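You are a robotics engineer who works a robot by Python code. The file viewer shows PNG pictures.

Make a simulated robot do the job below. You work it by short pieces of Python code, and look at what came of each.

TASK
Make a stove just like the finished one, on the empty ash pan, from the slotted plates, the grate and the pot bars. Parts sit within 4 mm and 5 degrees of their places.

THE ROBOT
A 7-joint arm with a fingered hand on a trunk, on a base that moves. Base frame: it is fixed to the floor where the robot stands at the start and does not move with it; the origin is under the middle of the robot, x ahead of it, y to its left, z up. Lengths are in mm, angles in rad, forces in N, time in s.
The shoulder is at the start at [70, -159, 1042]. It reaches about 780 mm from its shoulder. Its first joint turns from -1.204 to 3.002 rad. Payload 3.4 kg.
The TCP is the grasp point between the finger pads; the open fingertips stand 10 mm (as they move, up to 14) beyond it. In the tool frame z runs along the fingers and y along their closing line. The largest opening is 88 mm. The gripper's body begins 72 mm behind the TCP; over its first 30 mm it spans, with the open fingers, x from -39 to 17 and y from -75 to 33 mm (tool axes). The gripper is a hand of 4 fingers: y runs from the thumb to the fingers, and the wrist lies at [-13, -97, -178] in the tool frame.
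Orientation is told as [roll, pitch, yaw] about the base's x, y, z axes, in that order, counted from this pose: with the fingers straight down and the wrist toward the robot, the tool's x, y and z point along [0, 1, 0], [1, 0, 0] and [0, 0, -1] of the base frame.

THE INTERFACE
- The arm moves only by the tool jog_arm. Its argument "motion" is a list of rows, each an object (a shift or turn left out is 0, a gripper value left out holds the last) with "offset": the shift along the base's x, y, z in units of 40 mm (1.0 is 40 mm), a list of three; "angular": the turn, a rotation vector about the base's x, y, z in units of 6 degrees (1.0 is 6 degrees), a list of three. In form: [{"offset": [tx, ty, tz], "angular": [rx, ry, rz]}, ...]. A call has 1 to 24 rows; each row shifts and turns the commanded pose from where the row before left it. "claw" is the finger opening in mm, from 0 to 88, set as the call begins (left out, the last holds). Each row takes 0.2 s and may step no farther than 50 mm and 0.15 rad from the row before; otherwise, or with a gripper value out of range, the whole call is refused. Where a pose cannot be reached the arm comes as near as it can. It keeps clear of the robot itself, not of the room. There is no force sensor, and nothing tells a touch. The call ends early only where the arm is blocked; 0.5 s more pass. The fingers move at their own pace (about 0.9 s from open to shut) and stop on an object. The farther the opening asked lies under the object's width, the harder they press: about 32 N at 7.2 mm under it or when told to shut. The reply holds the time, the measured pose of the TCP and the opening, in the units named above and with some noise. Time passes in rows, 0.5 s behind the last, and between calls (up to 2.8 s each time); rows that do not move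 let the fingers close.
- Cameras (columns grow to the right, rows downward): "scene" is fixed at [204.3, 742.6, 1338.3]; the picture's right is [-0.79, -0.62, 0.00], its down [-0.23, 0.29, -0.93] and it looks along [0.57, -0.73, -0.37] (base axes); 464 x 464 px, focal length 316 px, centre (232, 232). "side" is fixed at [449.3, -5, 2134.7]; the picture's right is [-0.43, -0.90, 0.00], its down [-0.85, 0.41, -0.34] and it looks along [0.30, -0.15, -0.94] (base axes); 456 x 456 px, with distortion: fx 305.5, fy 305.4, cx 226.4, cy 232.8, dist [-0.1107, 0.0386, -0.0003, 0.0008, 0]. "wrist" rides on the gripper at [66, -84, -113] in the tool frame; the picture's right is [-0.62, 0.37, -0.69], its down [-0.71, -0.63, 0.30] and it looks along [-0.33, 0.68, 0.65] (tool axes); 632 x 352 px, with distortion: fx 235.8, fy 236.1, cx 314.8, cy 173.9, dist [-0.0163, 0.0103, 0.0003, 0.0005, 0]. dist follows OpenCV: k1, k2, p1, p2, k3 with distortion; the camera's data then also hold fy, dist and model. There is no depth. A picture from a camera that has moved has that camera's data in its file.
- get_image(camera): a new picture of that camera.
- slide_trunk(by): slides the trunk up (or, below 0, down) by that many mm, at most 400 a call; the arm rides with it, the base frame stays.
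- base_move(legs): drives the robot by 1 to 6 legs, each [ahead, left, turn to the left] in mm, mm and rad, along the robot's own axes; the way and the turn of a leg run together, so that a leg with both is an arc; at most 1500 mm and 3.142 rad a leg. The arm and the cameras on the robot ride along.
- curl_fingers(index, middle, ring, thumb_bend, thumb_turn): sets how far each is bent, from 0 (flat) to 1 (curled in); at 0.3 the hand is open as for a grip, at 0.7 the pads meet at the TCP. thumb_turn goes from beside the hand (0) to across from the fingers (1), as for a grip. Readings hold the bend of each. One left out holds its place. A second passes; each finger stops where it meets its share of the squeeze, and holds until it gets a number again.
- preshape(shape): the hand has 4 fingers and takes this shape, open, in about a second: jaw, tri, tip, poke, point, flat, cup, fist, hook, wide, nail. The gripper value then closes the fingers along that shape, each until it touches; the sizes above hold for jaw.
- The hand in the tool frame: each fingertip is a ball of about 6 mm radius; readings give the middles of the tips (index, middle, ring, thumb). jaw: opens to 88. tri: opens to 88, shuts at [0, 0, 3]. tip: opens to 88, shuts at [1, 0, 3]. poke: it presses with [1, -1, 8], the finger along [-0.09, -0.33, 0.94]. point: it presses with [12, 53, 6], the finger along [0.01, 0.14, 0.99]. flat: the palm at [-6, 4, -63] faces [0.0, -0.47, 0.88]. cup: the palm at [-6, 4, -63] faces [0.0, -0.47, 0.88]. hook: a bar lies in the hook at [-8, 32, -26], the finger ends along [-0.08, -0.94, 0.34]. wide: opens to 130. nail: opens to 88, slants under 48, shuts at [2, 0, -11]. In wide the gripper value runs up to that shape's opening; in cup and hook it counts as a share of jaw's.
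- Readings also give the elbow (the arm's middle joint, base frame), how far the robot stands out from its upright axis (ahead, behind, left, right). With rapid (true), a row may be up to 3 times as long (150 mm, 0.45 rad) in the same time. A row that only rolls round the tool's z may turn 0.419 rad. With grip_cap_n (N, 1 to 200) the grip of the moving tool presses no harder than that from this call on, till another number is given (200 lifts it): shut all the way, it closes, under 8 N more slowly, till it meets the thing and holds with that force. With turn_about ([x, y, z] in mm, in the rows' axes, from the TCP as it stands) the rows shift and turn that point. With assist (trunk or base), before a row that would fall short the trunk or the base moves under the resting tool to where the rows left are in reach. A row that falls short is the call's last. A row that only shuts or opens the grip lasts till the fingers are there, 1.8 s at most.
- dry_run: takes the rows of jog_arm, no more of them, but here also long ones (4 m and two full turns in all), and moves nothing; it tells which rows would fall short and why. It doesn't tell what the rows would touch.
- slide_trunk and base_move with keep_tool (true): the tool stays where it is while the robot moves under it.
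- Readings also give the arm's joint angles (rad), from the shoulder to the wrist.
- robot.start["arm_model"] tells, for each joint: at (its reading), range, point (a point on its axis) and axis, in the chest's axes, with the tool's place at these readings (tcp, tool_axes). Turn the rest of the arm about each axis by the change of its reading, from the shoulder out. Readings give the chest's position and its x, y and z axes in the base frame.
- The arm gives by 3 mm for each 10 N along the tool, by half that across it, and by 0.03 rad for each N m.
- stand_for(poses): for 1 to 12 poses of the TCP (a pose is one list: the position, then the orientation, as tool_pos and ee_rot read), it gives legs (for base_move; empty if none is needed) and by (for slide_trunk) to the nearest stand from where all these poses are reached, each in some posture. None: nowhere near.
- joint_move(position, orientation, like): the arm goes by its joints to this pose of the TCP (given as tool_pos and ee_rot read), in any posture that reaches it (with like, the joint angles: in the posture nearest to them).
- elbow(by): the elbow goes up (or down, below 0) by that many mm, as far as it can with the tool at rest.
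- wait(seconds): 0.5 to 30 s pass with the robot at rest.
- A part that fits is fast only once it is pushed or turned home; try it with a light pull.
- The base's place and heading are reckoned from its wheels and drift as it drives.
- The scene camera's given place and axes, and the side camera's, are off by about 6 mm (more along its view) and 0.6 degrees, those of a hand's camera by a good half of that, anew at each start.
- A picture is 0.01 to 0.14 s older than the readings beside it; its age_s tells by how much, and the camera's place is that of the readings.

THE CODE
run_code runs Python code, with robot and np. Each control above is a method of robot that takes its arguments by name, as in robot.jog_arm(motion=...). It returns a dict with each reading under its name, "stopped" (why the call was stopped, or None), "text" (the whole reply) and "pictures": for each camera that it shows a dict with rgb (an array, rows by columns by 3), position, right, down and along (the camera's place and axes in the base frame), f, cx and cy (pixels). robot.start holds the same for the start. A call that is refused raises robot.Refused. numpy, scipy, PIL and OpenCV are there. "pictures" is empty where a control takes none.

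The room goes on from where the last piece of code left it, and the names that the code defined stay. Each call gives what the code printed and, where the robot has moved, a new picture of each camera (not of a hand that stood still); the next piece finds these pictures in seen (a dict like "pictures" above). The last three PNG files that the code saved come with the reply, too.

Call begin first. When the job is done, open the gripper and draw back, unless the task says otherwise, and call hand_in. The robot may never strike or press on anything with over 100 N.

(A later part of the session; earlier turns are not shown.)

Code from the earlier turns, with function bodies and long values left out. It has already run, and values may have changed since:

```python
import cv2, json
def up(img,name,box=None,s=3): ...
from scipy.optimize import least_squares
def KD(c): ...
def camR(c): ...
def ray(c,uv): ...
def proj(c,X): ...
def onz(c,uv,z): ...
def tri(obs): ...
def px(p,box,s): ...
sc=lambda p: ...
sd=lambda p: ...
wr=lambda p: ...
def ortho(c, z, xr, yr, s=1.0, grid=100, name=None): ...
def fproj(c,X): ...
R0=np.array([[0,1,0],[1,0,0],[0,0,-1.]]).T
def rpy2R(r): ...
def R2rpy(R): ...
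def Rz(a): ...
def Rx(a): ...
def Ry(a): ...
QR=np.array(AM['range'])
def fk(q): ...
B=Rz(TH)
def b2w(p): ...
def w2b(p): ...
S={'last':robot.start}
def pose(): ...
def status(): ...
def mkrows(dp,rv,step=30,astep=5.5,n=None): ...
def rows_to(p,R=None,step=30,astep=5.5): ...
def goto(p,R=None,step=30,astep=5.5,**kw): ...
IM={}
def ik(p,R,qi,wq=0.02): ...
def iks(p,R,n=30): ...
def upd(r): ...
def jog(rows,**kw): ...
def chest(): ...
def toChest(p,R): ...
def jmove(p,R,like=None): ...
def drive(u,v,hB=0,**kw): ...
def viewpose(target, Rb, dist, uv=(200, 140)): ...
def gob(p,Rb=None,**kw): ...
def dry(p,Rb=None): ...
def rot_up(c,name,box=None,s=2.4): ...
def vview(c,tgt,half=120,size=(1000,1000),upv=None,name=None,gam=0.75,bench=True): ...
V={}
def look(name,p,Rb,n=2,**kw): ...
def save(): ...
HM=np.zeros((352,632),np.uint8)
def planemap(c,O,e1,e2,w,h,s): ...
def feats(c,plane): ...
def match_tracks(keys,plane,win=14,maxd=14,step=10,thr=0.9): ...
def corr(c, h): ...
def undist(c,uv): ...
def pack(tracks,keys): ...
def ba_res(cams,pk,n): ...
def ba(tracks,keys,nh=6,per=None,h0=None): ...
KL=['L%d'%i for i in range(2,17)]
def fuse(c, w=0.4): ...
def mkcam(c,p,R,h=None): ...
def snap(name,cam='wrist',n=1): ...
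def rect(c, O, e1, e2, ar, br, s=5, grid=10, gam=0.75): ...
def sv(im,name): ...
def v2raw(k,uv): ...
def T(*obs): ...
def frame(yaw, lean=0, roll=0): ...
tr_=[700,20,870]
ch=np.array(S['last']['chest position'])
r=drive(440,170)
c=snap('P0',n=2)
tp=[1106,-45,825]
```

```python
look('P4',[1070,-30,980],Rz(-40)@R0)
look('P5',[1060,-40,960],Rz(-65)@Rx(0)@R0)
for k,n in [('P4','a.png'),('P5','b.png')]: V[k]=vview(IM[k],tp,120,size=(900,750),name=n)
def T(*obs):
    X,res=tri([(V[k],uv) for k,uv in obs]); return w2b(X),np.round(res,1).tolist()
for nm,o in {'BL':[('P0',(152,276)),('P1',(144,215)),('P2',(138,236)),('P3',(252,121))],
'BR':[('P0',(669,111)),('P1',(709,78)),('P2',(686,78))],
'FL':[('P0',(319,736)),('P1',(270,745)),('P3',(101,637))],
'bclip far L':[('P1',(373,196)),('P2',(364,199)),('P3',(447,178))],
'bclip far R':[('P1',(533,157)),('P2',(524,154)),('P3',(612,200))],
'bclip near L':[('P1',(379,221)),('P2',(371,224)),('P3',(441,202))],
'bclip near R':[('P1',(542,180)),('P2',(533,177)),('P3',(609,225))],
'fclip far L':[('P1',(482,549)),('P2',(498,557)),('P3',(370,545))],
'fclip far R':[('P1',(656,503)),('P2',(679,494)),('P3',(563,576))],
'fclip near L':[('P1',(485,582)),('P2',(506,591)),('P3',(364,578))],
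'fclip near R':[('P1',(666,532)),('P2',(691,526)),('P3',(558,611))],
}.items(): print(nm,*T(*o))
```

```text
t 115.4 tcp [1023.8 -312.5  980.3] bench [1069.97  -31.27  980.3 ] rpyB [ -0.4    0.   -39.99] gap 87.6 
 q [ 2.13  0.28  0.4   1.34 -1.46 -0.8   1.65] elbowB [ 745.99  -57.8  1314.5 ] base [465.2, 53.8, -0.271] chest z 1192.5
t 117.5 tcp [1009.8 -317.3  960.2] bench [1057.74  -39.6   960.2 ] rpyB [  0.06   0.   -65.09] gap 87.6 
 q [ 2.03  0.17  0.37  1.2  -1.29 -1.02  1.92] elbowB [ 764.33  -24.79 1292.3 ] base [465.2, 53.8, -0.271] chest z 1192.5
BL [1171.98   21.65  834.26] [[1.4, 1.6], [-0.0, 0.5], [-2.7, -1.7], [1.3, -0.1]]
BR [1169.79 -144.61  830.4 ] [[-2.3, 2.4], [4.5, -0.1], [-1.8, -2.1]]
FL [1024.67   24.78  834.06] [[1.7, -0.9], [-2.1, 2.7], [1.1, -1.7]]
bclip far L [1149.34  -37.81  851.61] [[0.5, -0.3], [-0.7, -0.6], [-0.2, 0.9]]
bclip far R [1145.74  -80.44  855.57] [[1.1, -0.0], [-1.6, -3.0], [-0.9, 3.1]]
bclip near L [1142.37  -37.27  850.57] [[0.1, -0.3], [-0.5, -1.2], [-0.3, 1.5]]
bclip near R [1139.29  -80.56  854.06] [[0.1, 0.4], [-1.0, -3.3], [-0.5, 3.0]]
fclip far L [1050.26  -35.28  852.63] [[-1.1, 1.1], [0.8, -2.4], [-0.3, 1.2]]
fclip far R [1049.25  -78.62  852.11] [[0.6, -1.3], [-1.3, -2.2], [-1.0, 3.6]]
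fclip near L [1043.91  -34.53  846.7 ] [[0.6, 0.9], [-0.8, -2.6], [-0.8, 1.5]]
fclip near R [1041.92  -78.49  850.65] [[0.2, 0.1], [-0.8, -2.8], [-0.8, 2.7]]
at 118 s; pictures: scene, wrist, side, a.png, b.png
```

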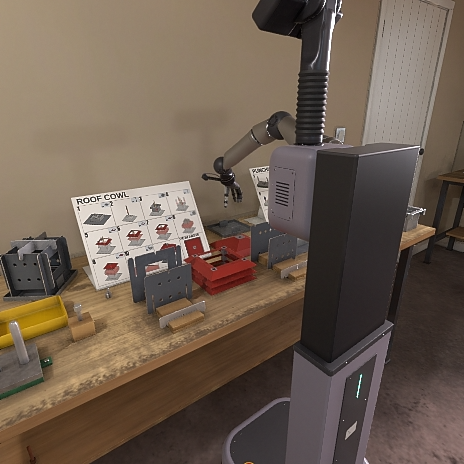

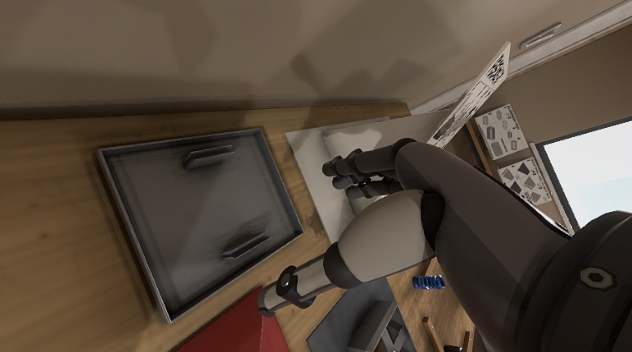

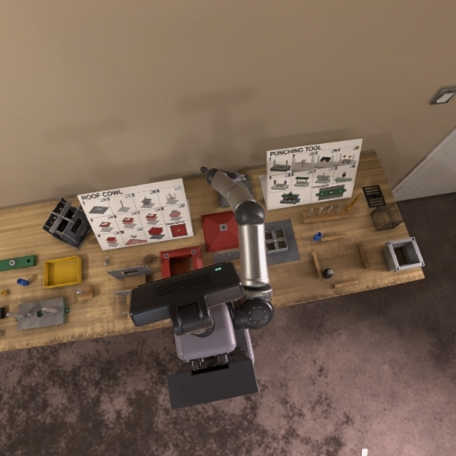

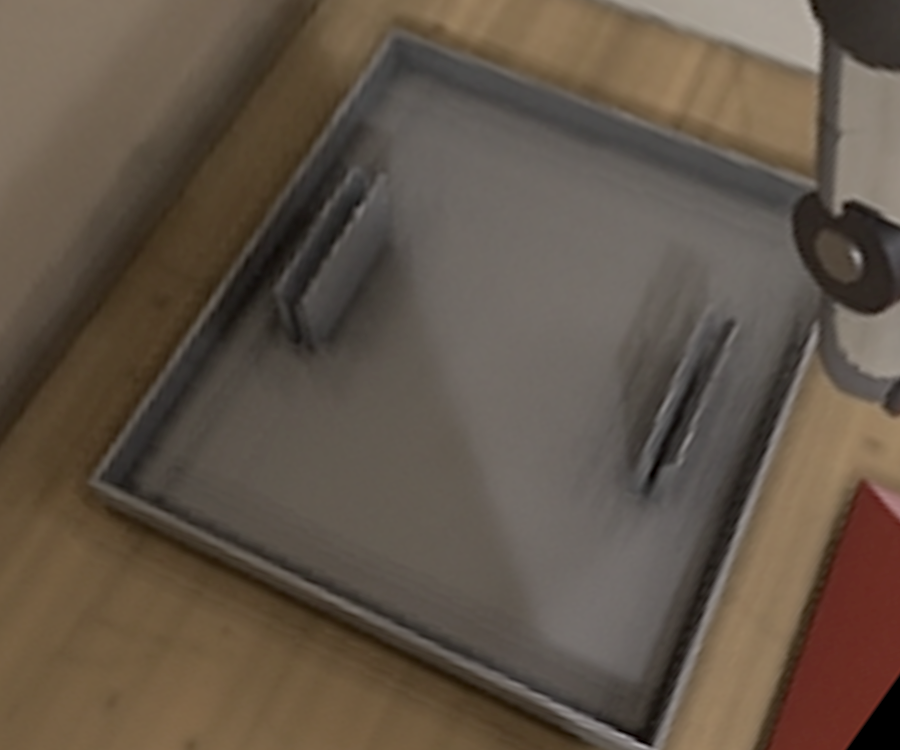

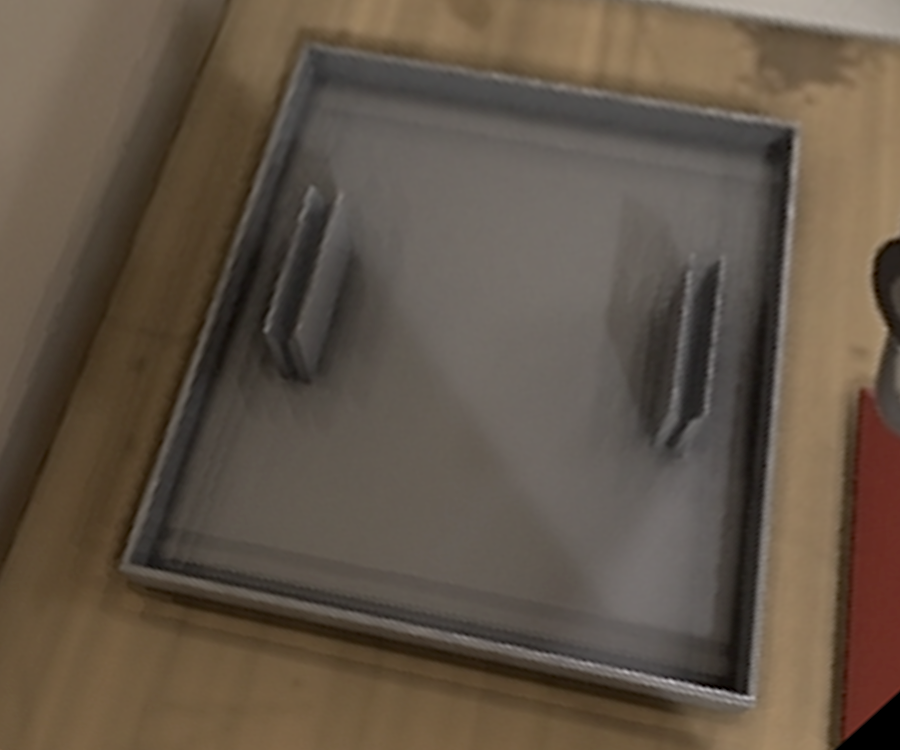

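```python
PO={'BL':[('P0',(152,276)),('P1',(144,215)),('P2',(138,236)),('P3',(252,121)),('P4',(90,484)),('P5',(122,567))],
'BR':[('P0',(669,111)),('P1',(709,78)),('P2',(686,78)),('P4',(394,31)),('P5',(304,43))],
'FL':[('P0',(319,736)),('P1',(270,745)),('P3',(101,637)),('P5',(754,700))],
'FR':[('P0',(884,524)),('P5',(799,123))],
'bclip far L':[('P1',(373,196)),('P2',(364,199)),('P3',(447,178)),('P4',(276,294)),('P5',(265,331))],
'bclip far R':[('P1',(533,157)),('P2',(524,154)),('P3',(612,200)),('P4',(357,167)),('P5',(311,187))],
'bclip near L':[('P1',(379,221)),('P2',(371,224)),('P3',(441,202)),('P4',(301,304)),('P5',(297,339))],
'bclip near R':[('P1',(542,180)),('P2',(533,177)),('P3',(609,225)),('P4',(382,175)),('P5',(341,193))],
'fclip far L':[('P1',(482,549)),('P2',(498,557)),('P3',(370,545)),('P4',(651,451)),('P5',(674,416))],
'fclip far R':[('P1',(656,503)),('P2',(679,494)),('P3',(563,576)),('P4',(710,311)),('P5',(694,256))],
'fclip near L':[('P1',(485,582)),('P2',(506,591)),('P3',(364,578)),('P4',(680,464)),('P5',(705,421))],
'fclip near R':[('P1',(666,532)),('P2',(691,526)),('P3',(558,611)),('P4',(737,321)),('P5',(723,258))]}
for nm,o in PO.items(): print(nm,*T(*o))
sv(np.hstack([rect(IM[k],b2w([0,0,820]),b2w([0,-1,0]),b2w([1,0,0]),(-250,300),(780,1260),1.45,grid=50) for k in ['P0','P4']]),'a.png')
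print('board2 top left',tri([(IM['P5'],(508,42)),(IM['side0'],px((934,73),(0,130),3.5))]))
print(w2b(onz(IM['P5'],(508,42),1078)), 'board1 top right',w2b(onz(IM['P0'],(143,22),1078)))
```

```text
BL [1172.94   21.97  832.64] [[0.2, 2.2], [-0.7, 0.8], [-3.0, -1.0], [1.9, 0.5], [0.7, -2.5], [-0.7, 0.0]]
BR [1169.91 -144.7   830.09] [[-2.3, 2.6], [4.4, 0.1], [-1.9, -1.8], [0.3, -1.4], [-0.4, 0.8]]
FL [1024.44   24.96  834.4 ] [[1.2, -0.2], [-2.8, 3.7], [-0.4, -1.1], [-2.0, -3.4]]
FR [1020.43 -137.62  835.07] [[-0.5, 1.1], [-0.4, -1.0]]
bclip far L [1150.96  -37.76  848.54] [[-0.8, 0.6], [-2.0, 1.1], [0.5, 2.3], [-0.5, -3.6], [-0.7, -0.1]]
bclip far R [1149.94  -81.72  848.39] [[-0.9, 0.1], [-5.0, -0.4], [1.7, 5.0], [-0.1, -3.0], [-0.2, -1.2]]
bclip near L [1143.05  -37.14  849.  ] [[-0.8, 0.6], [-1.4, 0.1], [-0.4, 2.5], [0.9, -1.5], [-2.3, -1.5]]
bclip near R [1142.09  -81.39  848.84] [[-1.5, 1.0], [-3.6, -1.0], [1.0, 4.7], [0.5, -1.4], [-1.7, -2.7]]
fclip far L [1050.56  -34.93  849.16] [[-3.2, 4.4], [-1.9, 0.7], [-0.6, 3.5], [-3.5, -0.7], [-1.6, -7.6]]
fclip far R [1049.62  -78.9   848.26] [[-1.1, 1.9], [-4.3, 0.9], [-1.2, 5.9], [-0.2, -5.3], [-3.3, -2.0]]
fclip near L [1043.06  -34.25  849.16] [[0.9, 2.0], [0.0, -0.9], [-3.5, 2.6], [-3.1, 1.1], [-1.1, -4.7]]
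fclip near R [1042.12  -78.65  848.53] [[-0.7, 1.8], [-2.5, -1.3], [-0.9, 3.8], [1.5, -4.4], [-2.6, 0.8]]
board2 top left (array([1032.73, -468.16, 1085.21]), [array([ 1.8, -6.8]), array([0.3, 1. ])])
[1105.66  -95.79 1078.  ] board1 top right [1063.89  169.22 1078.  ]
at 118 s; pictures: a.png
```

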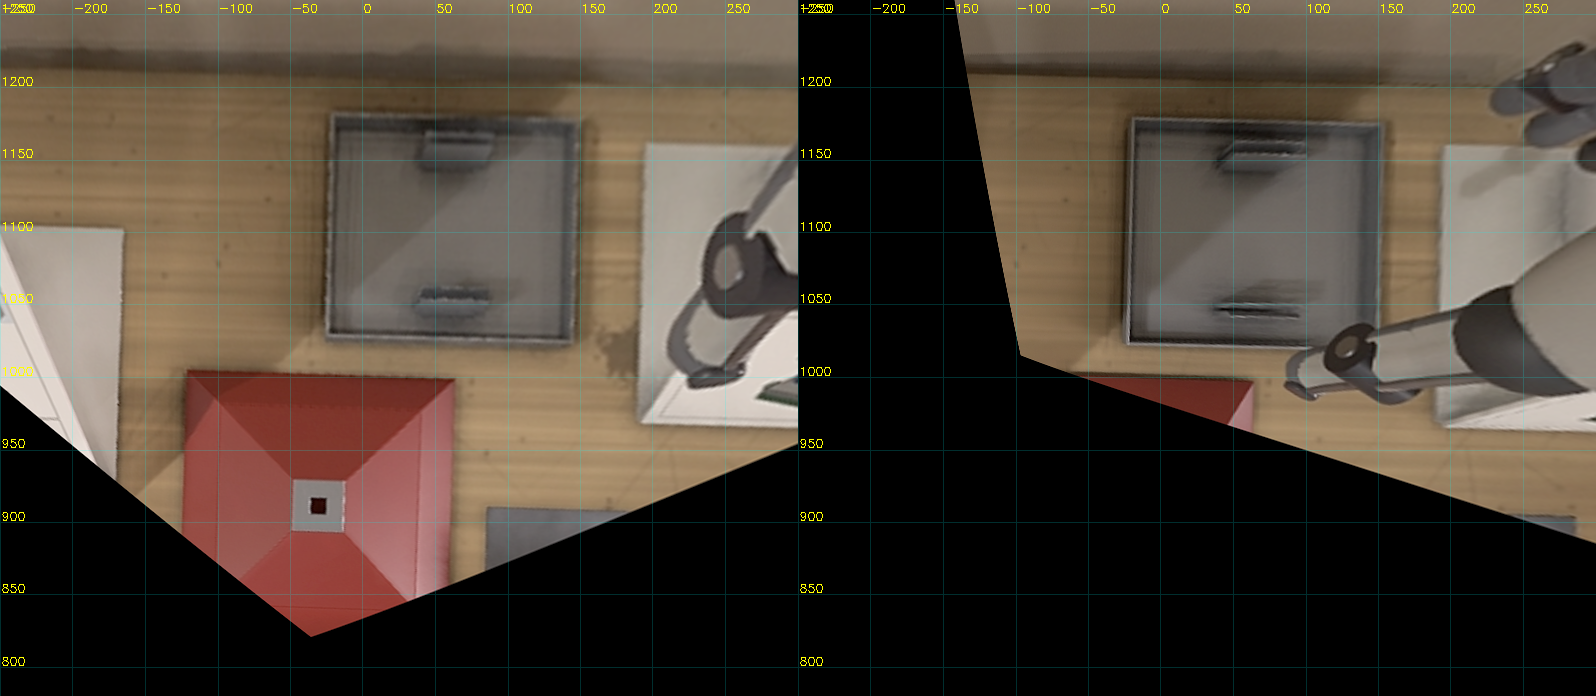

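```python
save()
r=gob([1020,-30,1100],Rz(-30)@R0); r=gob([950,-20,1170],R0); status()
def chestB(base,z=1192):
    return np.array([base[0],base[1],z]),Rz(base[2])
def solveB(p,Rb,base,z=1192,n=20):
    c,A=chestB(base,z); o=iks(A.T@(np.array(p)-c),A.T@Rb,n)
    return [(q,pts@A.T+c) for q,pts in o]
def margin(q): return np.min(np.minimum(q-QR[:,0],QR[:,1]-q))
for base in [(440,170,0),(440,50,0),(380,250,0),(440,320,0)]:
    o=solveB([775,25,945],Rz(180)@R0,base,n=24)
    print(base,len(o))
    for q,pts in sorted(o,key=lambda t:-margin(t[0]))[:5]: print('   ',q,'elbow',pts[3],round(margin(q),2))
```

```text
t 121.4 tcp [ 911.  -267.2 1169.6] bench [ 949.22  -17.34 1169.6 ] rpyB [-0.17 -0.11  0.23] gap 87.6 
 q [ 2.79  0.78  0.53  1.88 -1.3  -0.9   0.78] elbowB [ 598.7  -175.02 1379.6 ] base [465.2, 53.8, -0.271] chest z 1191.6
(440, 170, 0) 18
    [ 2.03  0.74  0.77  1.95 -0.86 -1.42 -2.32] elbow [ 715.66 -161.83 1271.39] 0.57
    [1.98 0.78 0.83 1.95 2.25 1.46 0.85] elbow [ 714.09 -167.91 1261.09] 0.55
    [ 1.94  0.8   0.89  1.95 -0.92 -1.49 -2.26] elbow [ 712.61 -172.85 1251.65] 0.52
    [ 1.86  0.84  0.99  1.95 -0.97 -1.54 -2.23] elbow [ 710.2  -179.49 1236.79] 0.47
    [1.77 0.87 1.1  1.95 2.13 1.59 0.95] elbow [ 707.43 -185.34 1220.32] 0.42
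(440, 50, 0) 12
    [1.74 0.49 1.15 1.82 2.26 1.44 1.13] elbow [ 766.77 -216.65 1225.58] 0.56
    [1.6  0.54 1.32 1.82 2.15 1.55 1.2 ] elbow [ 764.4  -226.73 1192.33] 0.46
    [1.49 0.56 1.44 1.82 2.08 1.62 1.25] elbow [ 761.44 -230.6  1168.9 ] 0.38
    [1.33 0.56 1.63 1.82 1.97 1.75 1.31] elbow [ 755.01 -231.63 1133.4 ] 0.26
    [2.13 0.2  0.66 1.82 2.73 1.17 0.76] elbow [ 756.84 -145.74 1321.3 ] 0.13
(380, 250, 0) 18
    [2.1  0.7  0.56 1.64 2.35 1.51 0.47] elbow [ 654.69  -76.67 1284.13] 0.5
    [1.86 0.88 0.95 1.64 2.12 1.69 0.61] elbow [ 642.   -108.56 1232.57] 0.31
    [1.34 0.97 1.66 1.65 1.86 1.97 0.74] elbow [ 627.27 -121.94 1153.97] 0.03
    [-1.15  2.33 -2.39  1.64 -0.92 -1.6  -2.59] elbow [ 647.89  -95.76 1258.09] 0.0
    [ 2.08 -0.4  -0.6   1.64 -2.58  1.38 -0.59] elbow [ 691.86  187.43 1299.99] 0.0
(440, 320, 0) 19
    [ 2.24 -0.11 -0.5   1.85  0.24 -1.12  2.57] elbow [ 744.86  180.18 1345.94] 0.29
    [1.82 1.24 1.06 1.85 1.92 1.82 0.58] elbow [ 623.16  -94.16 1206.7 ] 0.18
    [1.52 1.28 1.4  1.85 1.86 1.91 0.61] elbow [ 617.73  -96.7  1183.04] 0.1
    [1.48 1.28 1.46 1.85 1.85 1.92 0.62] elbow [ 617.    -96.85 1179.53] 0.08
    [-1.15  1.94 -2.3   1.85  1.97  1.76  0.56] elbow [ 627.92  -90.37 1224.61] 0.0
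at 121 s; pictures: scene, wrist, side
```

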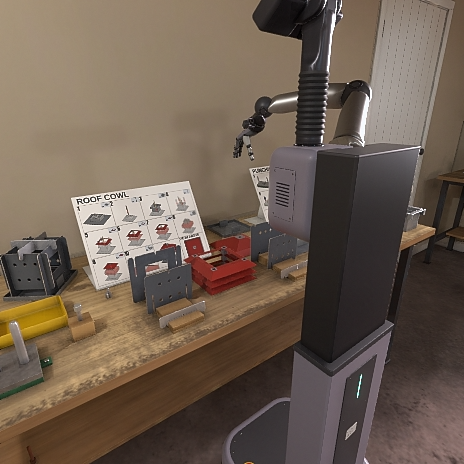

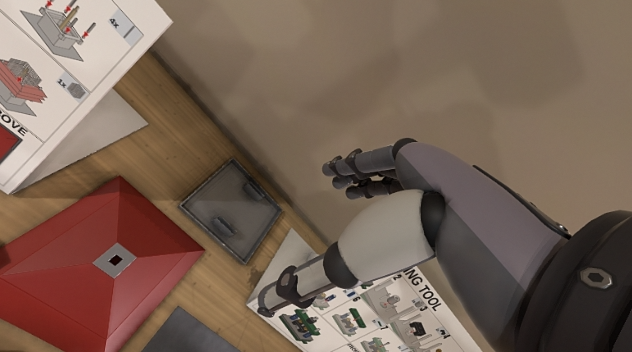

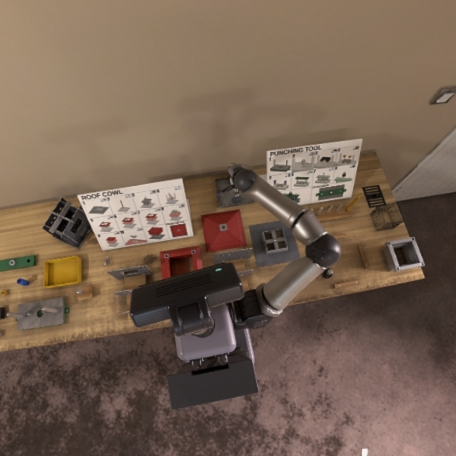

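```python
from scipy.special import ndtr
def measure(c,P0,Tn,P1,rng_=2.5,L=2.5,sig=0.62,mask=None):
    u0=fproj(c,P0);ut=fproj(c,P0+0.5*Tn)-u0;ut/=np.linalg.norm(ut,axis=1)[:,None]+1e-9
    n=np.c_[-ut[:,1],ut[:,0]]; w=((fproj(c,P1)-u0)*n).sum(1)
    n[w<0]*=-1; w=abs(w)
    img=c['rgb'].astype(float);H,W=img.shape[:2]
    ds=np.arange(-rng_,rng_+.01,.1);out=np.zeros(len(P0));wt=np.zeros(len(P0))
    Rr=int(rng_+L+7)
    gy,gx=np.mgrid[-Rr:Rr+1,-Rr:Rr+1];G=np.c_[gx.ravel(),gy.ravel()]
    for i in range(len(P0)):
        ww=w[i]
        if not(3<u0[i,0]<W-4 and 3<u0[i,1]<H-4): continue
        if mask is not None and mask[int(u0[i,1]),int(u0[i,0])]: continue
        if ww>5: ww=0
        pp=np.round(u0[i]).astype(int)+G;d=pp-u0[i];s=d@n[i];t=d@ut[i]
        m=(abs(t)<=L)&(s>-rng_-1.3)&(s<ww+rng_+1.3)&(pp[:,0]>=0)&(pp[:,0]<W)&(pp[:,1]>=0)&(pp[:,1]<H)
        if m.sum()<10: continue
        I=img[pp[m,1],pp[m,0]];s=s[m]
        A1=ndtr((s[None]-ds[:,None])/sig);A2=ndtr((s[None]-ds[:,None]-ww)/sig)
        if ww>0.25:
            A=np.stack([1-A1,A1-A2,A2],2); Rg=np.array([[0,1,-1.]]);Rg=Rg.T@Rg*(0.25 if ww<1.2 else 0.02)+1e-3*np.eye(3)*0
        else:
            A1=ndtr((s[None]-ds[:,None]-ww/2)/sig);A=np.stack([1-A1,A1],2);Rg=np.zeros((2,2))
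        AtA=A.transpose(0,2,1)@A+Rg+1e-6*np.eye(A.shape[2]);Atb=A.transpose(0,2,1)@I
        co=np.linalg.solve(AtA,Atb);e=(I*I).sum()-(co*Atb).sum((1,2))
        j=e.argmin()
        if j in(0,len(ds)-1): continue
        e0=((I-I.mean(0))**2).sum();q=1-e[j]/(e0+1e-6)
        con=np.sqrt((e0-e[j])/I.size) if e0>e[j] else 0
        out[i]=ds[j];wt[i]=np.clip((q-.45)/.4,0,1)*np.clip(con/7,0,1)
    return u0+n*out[:,None],n,wt
def seg(a,b,n,m=2.0):
    a=np.array(a,float);b=np.array(b,float);d=b-a;l=np.linalg.norm(d);d/=l
    t=np.linspace(m,l-m,n) if n>1 else np.array([l/2])
    return a+t[:,None]*d,np.tile(d,(n,1))
def prism_feats(edges,circles,slots,t,camL):
    # edges: (a,b,n) in (x,z), outward normal = tangent turned clockwise (CCW outline); local y is the normal
    P0=[];Tn=[];P1=[];sy=np.sign(camL[1])
    items=[seg(a,b,n,min(3.,np.linalg.norm(np.subtract(a,b))/2.1)) for a,b,n in edges]
    for (x,z,r) in circles:
        an=np.arange(8)*np.pi/4;items.append((np.c_[x+r*.97*np.cos(an),z+r*.97*np.sin(an)],np.c_[np.sin(an),-np.cos(an)]))
    for p,d in items:
        N=np.c_[d[:,1],0*d[:,0],-d[:,0]];p0=np.c_[p[:,0],np.full(len(p),sy*t/2),p[:,1]]
        vis=((camL-p0)*N).sum(1)>0;p1=p0.copy();p1[vis,1]*=-1
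        P0.append(p0);P1.append(p1);Tn.append(np.c_[d[:,0],0*d[:,0],d[:,1]])
    for (x,w,z0,z1,n) in slots:
        z=np.linspace(z0,z1,n);P0.append(np.c_[np.full(n,x-w/2),np.full(n,sy*t/2),z]);P1.append(np.c_[np.full(n,x+w/2),np.full(n,sy*t/2),z]);Tn.append(np.tile([0,0,1.],(n,1)))
    return np.vstack(P0),np.vstack(Tn),np.vstack(P1)
def poseM(x): # bench-frame pose: u,v,z,yaw,lean,roll ; local x=+v, y=-u at zero... (x to the left, y toward the robot)
    return b2w(x[:3]),B@Rz(x[3])@Ry(x[4])@Rx(x[5])@np.array([[0,1,0],[-1,0,0],[0,0,1.]]).T
def endplate(g,camL,kind='back',zmin=-1):
    W,H,xs,t=g['W']/2,g['H'],g['xs'],g['t']
    E=[((W,max(6,zmin)),(W,H-6),14),((-W,H-6),(-W,max(6,zmin)),14),((xs-7,H),(7,H),7),((-7,H),(-xs+7,H),7),((W-4,H),(xs+6,H),1),((-xs-6,H),(-W+4,H),1)]
    if zmin<0: E+=[((-W+4,0),(W-4,0),18)]
    else: E+=[((-W+4,0),(-55,0),3),((55,0),(W-4,0),3)]
    C=[(s*g['hx'],g['hz'],g['hr']) for s in(-1,1)]
    if kind=='back': C+=[(s*g['bx'],g['bz'],5) for s in(-1.5,-.5,.5,1.5)]
    else:
        a,z0,z1=g['wx'],g['w0'],g['w1'];E+=[((a,z0),(-a,z0),8),((-a,z0),(-a,z1),6),((-a,z1),(a,z1),8),((a,z1),(a,z0),6)]
    return prism_feats(E,C,[(s*xs,g['sw'],H-54,H-12,6) for s in(-1,1)],t,camL)
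def sideplate(g,camL,zmin=-1):
    W,H,xs,t=g['W']/2,g['H'],g['xs'],g['t']
    E=[((W,max(6,zmin)),(W,H-6),12),((-W,H-6),(-W,max(6,zmin)),12),((W-5,H),(7,H),8),((-7,H),(-W+5,H),8),((-W+4,0),(-xs-5,0),1),((xs+5,0),(W-4,0),1)]
    if zmin<0: E+=[((-xs+6,0),(xs-6,0),12)]
    C=[(s*g['hx'],z,5) for s in(-1,0,1) for z in(g['hz0'],g['hz1'])]
    return prism_feats(E,C,[(s*xs,g['sw'],14,52,5) for s in(-1,1)],t,camL)
def fit(model,keys,x0,g,free=(),masks=None,pm=poseM,prior=None,its=(3,2,1.5,1.5),verbose=True,L=2.5):
    g=dict(g);x=np.r_[x0,[g[k] for k in free]].astype(float);n0=len(x0);xi=x.copy()
    def feat(x,k,camL=None):
        gg=dict(g);gg.update(zip(free,x[n0:]));c=IM[k];O,R=pm(x[:n0]) if pm.__code__.co_argcount==1 else pm(x[:n0],c)
        if camL is None: camL=R.T@(c['position']-O)
        a,t,b=model(gg,camL);return a@R.T+O,t@R.T,b@R.T+O,camL
    for rg in its:
        Ms={}
        for k in keys:
            a,t,b,cl=feat(x,k);mk=HM if masks is None else (masks.get(k,HM) if isinstance(masks,dict) else masks)
            Ms[k]=measure(IM[k],a,t,b,rg,L=L,mask=mk)+(cl,)
        def f(x,raw=False):
            r=[]
            for k in keys:
                u,n,w,cl=Ms[k];e=((fproj(IM[k],feat(x,k,cl)[0])-u)*n).sum(1);e[w==0]=0
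                r.append((e,w))
            if raw: return r
            sc_=.3*rg/1.5
            r=np.concatenate([np.sqrt(w)*np.sign(e)*np.sqrt(np.log1p((e/sc_)**2)) for e,w in r])
            pr=np.r_[prior if prior is not None else np.full(n0,50.),np.full(len(free),10.)]
            return np.r_[r,(x-xi)/pr]
        s=least_squares(f,x,max_nfev=30);x=s.x
    rr=f(x,True);sd_=np.sqrt(np.diag(np.linalg.inv(s.jac.T@s.jac)))
    g.update(zip(free,x[n0:]))
    if verbose:
        print('pose',x[:n0],'+-',sd_[:n0],{k:round(float(g[k]),2) for k in free})
        print('  ',{k:(int(((w>.3)&(abs(e)<.6)).sum()),round(float(np.median(abs(e[w>.3]))),2) if (w>.3).any() else None) for k,(e,w) in zip(keys,rr)})
    S['feat']={k:feat(x,k) for k in keys}
    return x[:n0],g
def overlay(c,pts3,tgt,half=110,size=(760,760),col=(0,255,0),extra=None):
    v=vview(c,tgt,half,size,bench=False);im=v['rgb'].copy()
    for P_,cl in [(pts3,col)]+(extra or []):
        for u in fproj(v,P_): cv2.circle(im,(int(round(u[0]*4)),int(round(u[1]*4))),6,cl,-1,cv2.LINE_AA,2)
    return im
GE=dict(W=159,H=143,xs=61.5,t=2,hx=40,hz=30,hr=4.5,bx=22,bz=105,wx=34,w0=58,w1=109,sw=3.2)
xw,GE=fit(lambda g,c:endplate(g,c,'win',zmin=12),KL,[771.8,449,824,-1.6,1.3,0],GE,free=['W','H','xs','t','hx','hz','wx','w0','w1'],its=(4,3,2,1.5,1.5))
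sv(np.hstack([overlay(IM[k],S['feat'][k][0],b2w([772,449,895])) for k in ['L4','L10']]),'a.png')
```

```text
pose [770.32 449.15 827.69  -1.38   1.15   0.01] +- [0.05 0.05 0.21 0.02 0.03 0.03] {'W': 159.86, 'H': 139.58, 'xs': 61.88, 't': 2.06, 'hx': 36.94, 'hz': 22.72, 'wx': 34.04, 'w0': 55.4, 'w1': 105.87}
   {'L2': (72, 0.1), 'L3': (73, 0.1), 'L4': (77, 0.1), 'L5': (76, 0.1), 'L6': (74, 0.1), 'L7': (57, 0.1), 'L8': (76, 0.1), 'L9': (56, 0.11), 'L10': (83, 0.1), 'L11': (72, 0.1), 'L12': (72, 0.1), 'L13': (84, 0.1), 'L14': (79, 0.1), 'L15': (50, 0.1), 'L16': (59, 0.1)}
at 121 s; pictures: a.png
```

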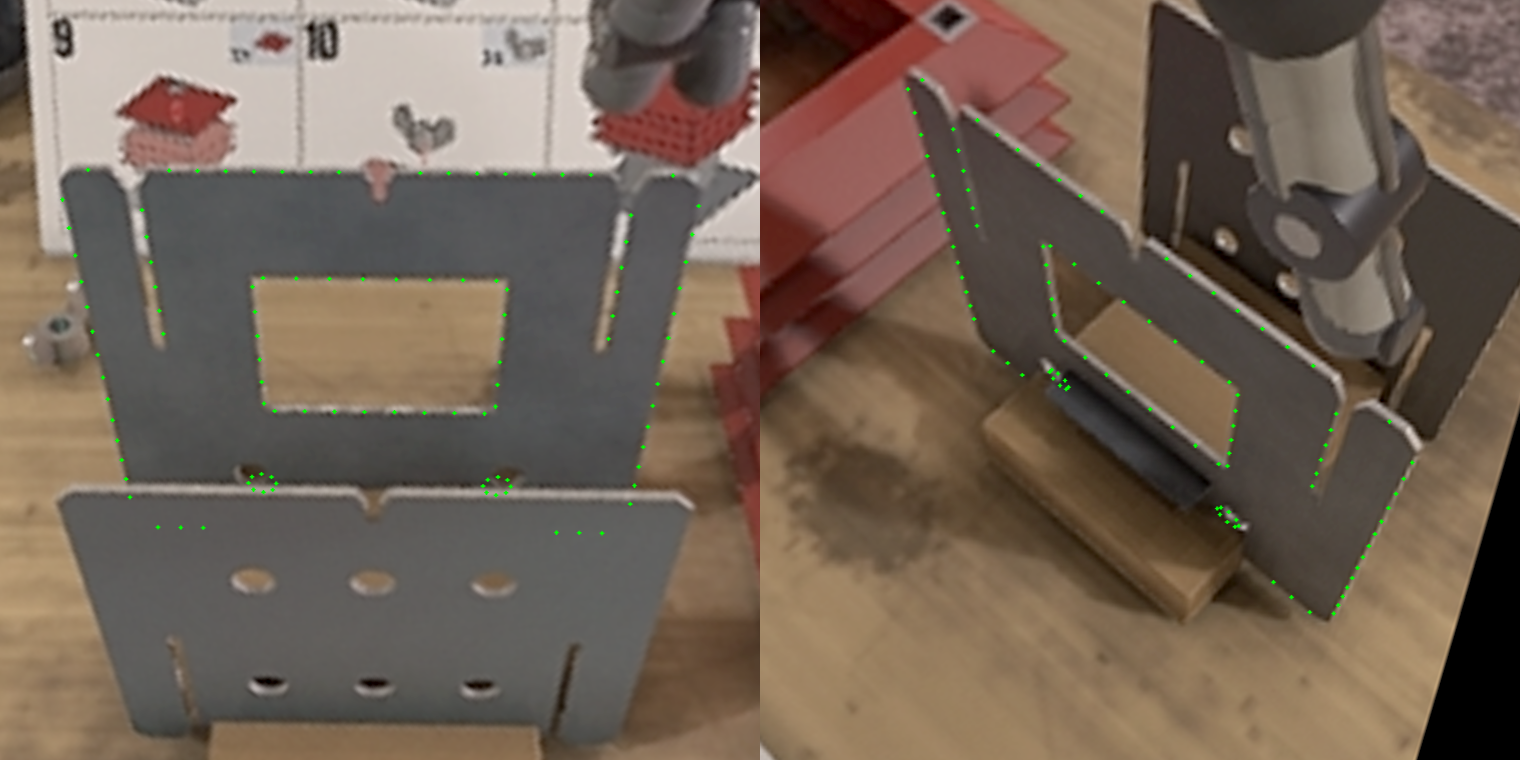

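```python
GE.update(hx=40,hz=28,hr=4.5,W=160,t=2,xs=62)
xw,GE=fit(lambda g,c:endplate(g,c,'win',zmin=12),KL,xw,GE,free=['H','hx','hz','wx','w0','w1'],its=(2,1.5,1.5))
GS=dict(W=136,H=116,xs=50.5,t=2,hx=28,hz0=32,hz1=82,sw=3)
xsl,GS=fit(lambda g,c:sideplate(g,c,zmin=6),KL,[695.5,451.3,826,-1.2,-2.3,0],GS,free=['W','H','xs','hx','hz0','hz1'],its=(3,2,1.5,1.5))
KR=['R1','R2','R3','R4','R5','R6']
for nm,o in {'hole L':[('R1',(241,185)),('R2',(295,149)),('R3',(439,131)),('R6',(436,503))],'hole R':[('R1',(457,145)),('R2',(499,152)),('R3',(603,234)),('R6',(210,417))],
 'side TL':[('R1',(315,436)),('R2',(305,376)),('R3',(301,313))],'side TR':[('R1',(483,402)),('R2',(478,379)),('R3',(421,408))],
 'bar c':[('R1',(441,637)),('R2',(387,637)),('R3',(226,567))],'bar R':[('R1',(642,594)),('R2',(616,644)),('R3',(383,713))]}.items(): print(nm,*T(*o))
```

```text
pose [770.37 449.1  827.54  -1.39   1.13   0.01] +- [0.05 0.05 0.2  0.02 0.03 0.03] {'H': 139.71, 'hx': 39.76, 'hz': 26.23, 'wx': 34.05, 'w0': 55.5, 'w1': 105.97}
   {'L2': (70, 0.1), 'L3': (71, 0.1), 'L4': (72, 0.2), 'L5': (71, 0.1), 'L6': (73, 0.1), 'L7': (55, 0.1), 'L8': (74, 0.1), 'L9': (56, 0.1), 'L10': (86, 0.1), 'L11': (72, 0.1), 'L12': (71, 0.1), 'L13': (83, 0.1), 'L14': (80, 0.1), 'L15': (49, 0.1), 'L16': (58, 0.1)}
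pose [695.29 450.9  827.59  -1.41  -2.3    0.01] +- [0.05 0.06 0.54 0.02 0.03 0.05] {'W': 135.87, 'H': 115.9, 'xs': 49.74, 'hx': 28.15, 'hz0': 31.75, 'hz1': 81.95}
   {'L2': (46, 0.1), 'L3': (57, 0.1), 'L4': (72, 0.1), 'L5': (50, 0.1), 'L6': (43, 0.11), 'L7': (47, 0.09), 'L8': (51, 0.1), 'L9': (52, 0.1), 'L10': (35, 0.2), 'L11': (52, 0.1), 'L12': (41, 0.4), 'L13': (44, 0.11), 'L14': (35, 0.29), 'L15': (46, 0.1), 'L16': (36, 0.1)}
hole L [766.27  57.74 931.65] [[-2.4, -1.1], [-2.8, 0.1], [3.3, 2.8], [-0.1, -2.7]]
hole R [764.53 -14.39 931.21] [[-1.4, -1.8], [-3.0, 0.9], [1.9, 2.3], [-0.9, -2.4]]
side TL [684.09  51.33 910.72] [[1.7, -1.4], [-2.1, -0.8], [-0.9, 1.3]]
side TR [682.29  -4.49 911.06] [[2.1, -1.2], [-2.3, -0.3], [-0.6, 0.9]]
bar c [613.43  24.78 858.84] [[1.3, -1.9], [-0.9, 1.9], [-0.6, -0.8]]
bar R [611.22 -50.08 861.18] [[1.5, -2.4], [-2.0, -1.3], [-2.7, 2.6]]
at 121 s; pictures: none, as the robot has not moved
```

```python
def fit(model,keys,x0,g,free=(),masks=None,pm=poseM,prior=None,its=(3,2,1.5,1.5),verbose=True,L=2.5,per=(0.45,0.06)):
    g=dict(g);n0=len(x0);n1=n0+len(free);x=np.r_[x0,[g[k] for k in free],np.zeros(6*len(keys) if per else 0)].astype(float);xi=x.copy()
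    pr=np.r_[prior if prior is not None else np.full(n0,50.),np.full(len(free),10.),([per[0]]*3+[per[1]]*3)*len(keys) if per else []]
    def cam(x,i): return corr(IM[keys[i]],x[n1+6*i:n1+6*i+6]) if per else IM[keys[i]]
    cache={}
    def feat(x,k,camL=None):
        c=IM[k];O,R=pm(x[:n0]) if pm.__code__.co_argcount==1 else pm(x[:n0],c)
        if camL is None: camL=R.T@(c['position']-O)
        key=(k,tuple(x[n0:n1]),tuple(camL))
        if key not in cache:
            gg=dict(g);gg.update(zip(free,x[n0:n1]));cache[key]=model(gg,camL)
        a,t,b=cache[key];return a@R.T+O,t@R.T,b@R.T+O,camL
    for rg in its:
        Ms={};cache.clear()
        for i,k in enumerate(keys):
            a,t,b,cl=feat(x,k);mk=HM if masks is None else (masks.get(k,HM) if isinstance(masks,dict) else masks)
            Ms[k]=measure(cam(x,i),a,t,b,rg,L=L,mask=mk)+(cl,)
        def f(x,raw=False):
            r=[]
            for i,k in enumerate(keys):
                u,n,w,cl=Ms[k];e=((fproj(cam(x,i),feat(x,k,cl)[0])-u)*n).sum(1);e[w==0]=0
                r.append((e,w))
            if raw: return r
            sc_=.3*(rg/1.5)**1.5
            r=np.concatenate([np.sqrt(w)*np.sign(e)*np.sqrt(np.log1p((e/sc_)**2)) for e,w in r])
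            return np.r_[r,(x-xi)/pr]
        s=least_squares(f,x,max_nfev=25);x=s.x
    rr=f(x,True);sd_=np.sqrt(np.diag(np.linalg.inv(s.jac.T@s.jac)))
    g.update(zip(free,x[n0:n1]))
    if verbose:
        print('pose',x[:n0],'+-',sd_[:n0],{k:round(float(g[k]),2) for k in free})
        print('  ',{k:(int(((w>.3)&(abs(e)<.6)).sum()),round(float(np.median(abs(e[w>.3]))),2) if (w>.3).any() else None) for k,(e,w) in zip(keys,rr)})
    S['feat']={k:feat(x,k) for k in keys};S['cam']={k:cam(x,i) for i,k in enumerate(keys)}
    return x[:n0],g
GE.update(H=140,hx=40,hz=26.5,wx=34,w0=55.7,w1=106.2,bx=24,bz=104)
GS.update(W=136,H=116,xs=50,hx=28,hz0=32,hz1=82)
xb,GB=fit(lambda g,c:endplate(g,c,'back',zmin=12),KR,[764,21.7,827.3,-1.4,1.1,0],GE,free=['bx','bz'])
xsr,_=fit(lambda g,c:sideplate(g,c,zmin=6),KR,[686.5,23.4,827.5,-1.4,-2.3,0],GS)
def rimfeats(g,camL,clips=True):
    # pan frame: x left (166), y toward the robot (148), z up from the bench top
    a,b,h,t=g['a'],g['b'],g['h'],g['t'];P0=[];Tn=[];P1=[]
    for p,q,nrm in [((-a,b),(a,b),(0,1)),((-a,-b),(a,-b),(0,-1)),((a,-b),(a,b),(1,0)),((-a,-b),(-a,b),(-1,0))]:
        pp,d=seg(np.r_[p,h],np.r_[q,h],16,6);N=np.r_[nrm,0.]
        P0.append(pp);P1.append(pp-t*N);Tn.append(d)
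    if clips:
        for y in(-1,1):
            for s in(-1,1):
                yy=y*g['cy']+s*g['cw'];pp,d=seg((-22,yy-.5,g['ch']),(22,yy-.5,g['ch']),5,4);P0.append(pp);P1.append(pp+[0,1,0]);Tn.append(d)
    return np.vstack(P0),np.vstack(Tn),np.vstack(P1)
GP=dict(a=83,b=74.3,h=13,t=1.5,cy=50,cw=3.8,ch=29)
KP=['P0','P1','P2','P3','P4','P5']
pm4=lambda x:poseM([x[0],x[1],820,x[2],0,0])
xpan,GP=fit(rimfeats,KP,[1096.7,-58.5,-1.4],GP,free=['a','b','h','t','cy','cw','ch'],pm=pm4,its=(2,1.5,1.5))
sv(np.hstack([overlay(S['cam'][k],S['feat'][k][0],b2w([1097,-58,830])) for k in ['P2','P5']]),'a.png')
```

```text
pose [762.99  21.66 826.85  -1.35   1.22   0.06] +- [0.26 0.28 0.25 0.05 0.05 0.06] {'bx': 23.95, 'bz': 105.16}
   {'R1': (70, 0.09), 'R2': (76, 0.11), 'R3': (54, 0.1), 'R4': (65, 0.09), 'R5': (62, 0.2), 'R6': (65, 0.1)}
pose [688.04  23.51 826.88  -1.46  -2.29  -0.03] +- [0.26 0.26 0.3  0.05 0.05 0.08] {}
   {'R1': (51, 0.02), 'R2': (66, 0.09), 'R3': (53, 0.1), 'R4': (50, 0.1), 'R5': (44, 0.08), 'R6': (22, 0.14)}
pose [1096.41  -58.18   -1.48] +- [0.32 0.3  0.04] {'a': 82.44, 'b': 74.53, 'h': 13.51, 't': 1.5, 'cy': 49.96, 'cw': 3.91, 'ch': 28.73}
   {'P0': (48, 0.1), 'P1': (78, 0.09), 'P2': (77, 0.08), 'P3': (72, 0.09), 'P4': (75, 0.08), 'P5': (81, 0.09)}
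at 121 s; pictures: a.png
```

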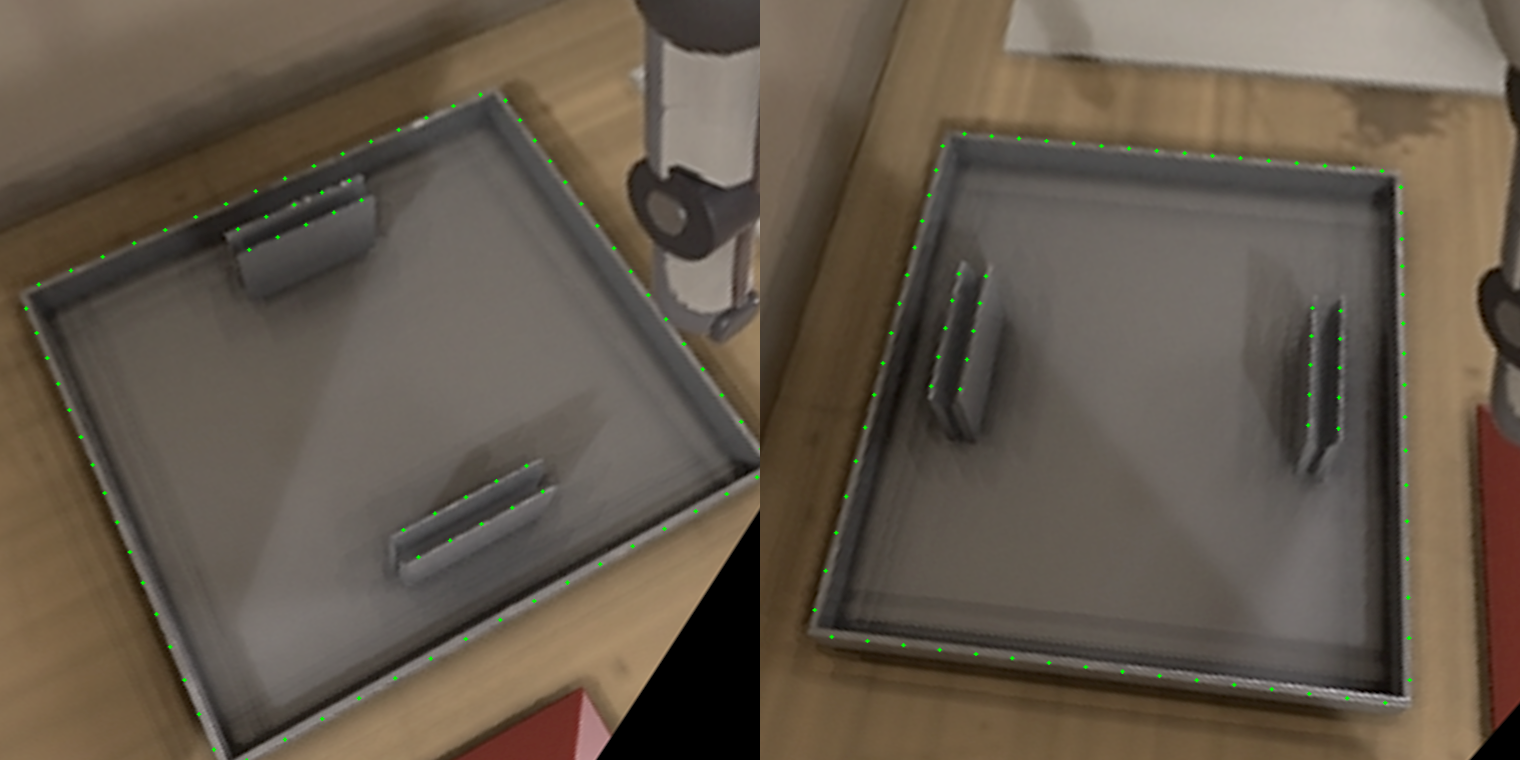

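```python
KF=['f0','f1','f2','f3','f4','f5','L1']
xfp,_=fit(lambda g,c:rimfeats(g,c,False),KF,[1053.5,713.6,55.7],GP,pm=pm4,its=(3,2,1.5))
def rel(xp_,du,dv,z,dyaw=0):
    d=Rz(xp_[2])@[du,dv,0]; return [xp_[0]+d[0],xp_[1]+d[1],z,xp_[2]+dyaw,0,0]
def torel(xp_,x):
    d=Rz(-xp_[2])@[x[0]-xp_[0],x[1]-xp_[1],0]; return np.array([d[0],d[1],x[2],x[3]-xp_[2],x[4],x[5]])
def topfeat(g,camL,W,H,notch=7,vert=True,z0=6):
    E=[((W-5,H),(notch,H),8),((-notch,H),(-W+5,H),8)]
    if vert: E+=[((W,z0),(W,H-5),8 if H>50 else 3),((-W,H-5),(-W,z0),8 if H>50 else 3)]
    return prism_feats(E,[],[],2,camL)
pri=[2,2,5,1,1,1]
for nm,x0,W,H in [('front',rel(xfp,-50,0,822),80,140),('back',rel(xfp,50,0,822),80,140),('sideL',rel(xfp,0,62,846,90),68,116),('sideR',rel(xfp,0,-62,846,90),68,116),('lowbar',rel(xfp,0,0,948,0),77,30),('upbar',rel(xfp,0,0,948,90),66,30)]:
    x,g=fit(lambda g,c:topfeat(g,c,g['W'],H),KF,x0,{'W':W},free=['W'],prior=pri,its=(2,1.5,1.5),verbose=False); print(nm,torel(xfp,x),'top',x[2]+H,g)
F=frame(-1.4,0)
sv(np.vstack([np.hstack([rect(IM[k],b2w([620.5,453,820]),B@F@[0,-1,0],B@F@[0,0,1],(-85,85),(0,50),4.5) for k in ['L4','L14']]),
 np.hstack([rect(IM[k],b2w([612.5,25,820]),B@F@[0,-1,0],B@F@[0,0,1],(-85,85),(0,50),4.5) for k in ['R2','R3']]),
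 np.hstack([rect(IM[k],b2w([1053.5,713.6,920]),B@Rz(55.7+y)@[0,-1,0],[0,0,1],(-85,85),(10,70),4.5) for k,y in [('f5',0),('f1',-90)]])]),'a.png')
```

```text
pose [1055.    712.41   55.93] +- [0.26 0.26 0.06] {}
   {'f0': (17, 0.06), 'f1': (37, 0.13), 'f2': (20, 0.2), 'f3': (22, 0.05), 'f4': (27, 0.14), 'f5': (30, 0.17), 'L1': (23, 0.14)}
front [-48.66   0.73 822.23   0.04  -0.05   0.  ] top 962.2337598536982 {'W': np.float64(80.64603518078061)}
back [ 51.02  -0.35 822.2    0.01   0.04   0.13] top 962.1955985733115 {'W': np.float64(81.77354758242113)}
sideL [  1.48  63.72 846.38  90.01  -0.04  -0.07] top 962.3803963040289 {'W': np.float64(67.9598396461763)}
sideR [  1.46 -59.87 846.07  90.13  -0.22  -0.17] top 962.0651898244503 {'W': np.float64(67.89357127817262)}
lowbar [  1.34   1.98 948.6    0.03  -0.21   0.45] top 978.6021567804867 {'W': np.float64(77.7108610457432)}
upbar [  1.43   1.   947.13  89.71  -0.03   0.48] top 977.1270381550157 {'W': np.float64(65.94598101759492)}
at 121 s; pictures: a.png
```

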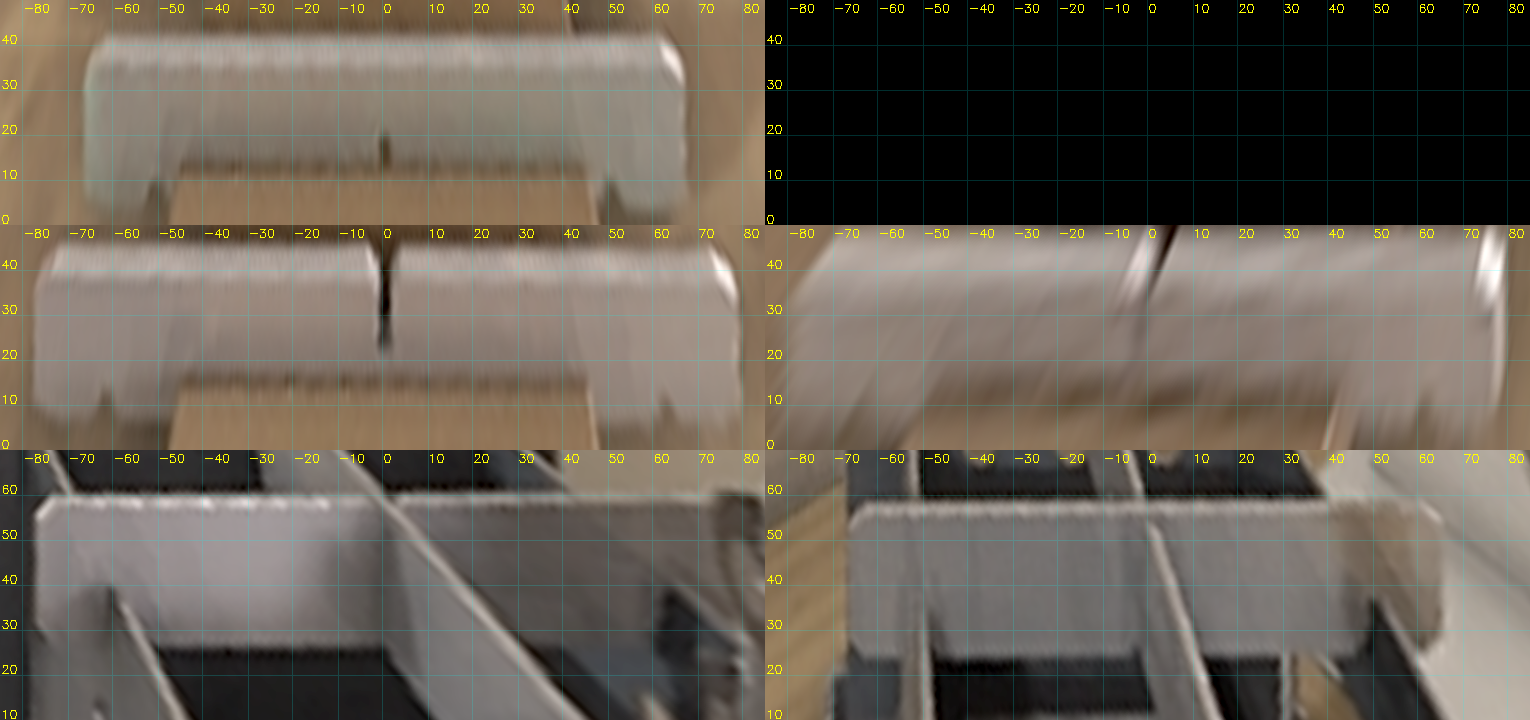

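```python
save()
Z=[{'offset':[0,0,0]}]
def claw(w,**kw):
    r=upd(robot.jog_arm(motion=Z,claw=float(w),**kw)); return r
def tips(): 
    r=S['last']; print(r['shape'],'gap',r['finger_gap'],'bend',r['bend'],'tips',r['fingertips'])
ims=[]
for sh in ['jaw','tri']:
    upd(robot.preshape(shape=sh)); tips()
    for w in [30,15,0]:
        claw(w,grip_cap_n=15); tips(); c=snap('h_%s%d'%(sh,w))
        if w!=15: ims.append(cv2.resize(c['rgb'][100:330,240:500],None,fx=2.6,fy=2.6,interpolation=cv2.INTER_CUBIC))
sv(np.vstack([np.hstack(ims[:2]),np.hstack(ims[2:])]),'a.png')
```

```text
jaw gap 87.6 bend [0.3, 0.3, 0.3, 0.3, 0.97] tips [[5.2, 49.1, 1.7], [-8.9, 49.7, 2.7], [-23.1, 49.9, 0.1], [0.3, -50.1, 0.9]]
jaw gap 31.3 bend [0.56, 0.56, 0.56, 0.55, 1.0] tips [[5.2, 20.8, 3.7], [-9.5, 20.4, 3.1], [-23.0, 21.7, 0.2], [-0.2, -22.0, 2.5]]
jaw gap 14.0 bend [0.69, 0.66, 0.63, 0.65, 1.0] tips [[5.8, 9.0, 2.5], [-8.6, 11.0, 1.8], [-23.4, 13.7, -0.3], [1.1, -5.8, -0.6]]
jaw gap 0.0 bend [0.7, 0.71, 0.71, 0.7, 1.0] tips [[4.8, 2.7, 3.6], [-9.8, 1.9, 3.4], [-22.9, 2.3, 0.0], [-0.5, -3.0, 1.9]]
tri gap 81.6 bend [0.34, 0.31, 0.94, 0.33, 0.98] tips [[8.0, 45.4, 4.1], [-7.6, 47.5, 4.3], [-21.2, -6.7, -44.7], [-0.2, -47.1, 1.5]]
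tri gap 30.7 bend [0.57, 0.57, 0.95, 0.55, 1.0] tips [[6.7, 19.6, 3.5], [-7.6, 21.4, 2.7], [-20.8, -6.4, -46.7], [-0.2, -21.2, 2.1]]
tri gap 14.0 bend [0.63, 0.63, 0.95, 0.64, 1.0] tips [[7.0, 12.5, 2.4], [-7.2, 12.9, 3.8], [-20.8, -6.4, -46.7], [0.2, -13.9, 3.4]]
tri gap 0.0 bend [0.7, 0.72, 0.97, 0.7, 1.0] tips [[6.9, 2.1, 3.0], [-8.7, 0.2, 2.0], [-21.6, -5.8, -49.1], [-0.3, 0.2, 1.0]]
at 132 s; pictures: scene, wrist, side, a.png
```

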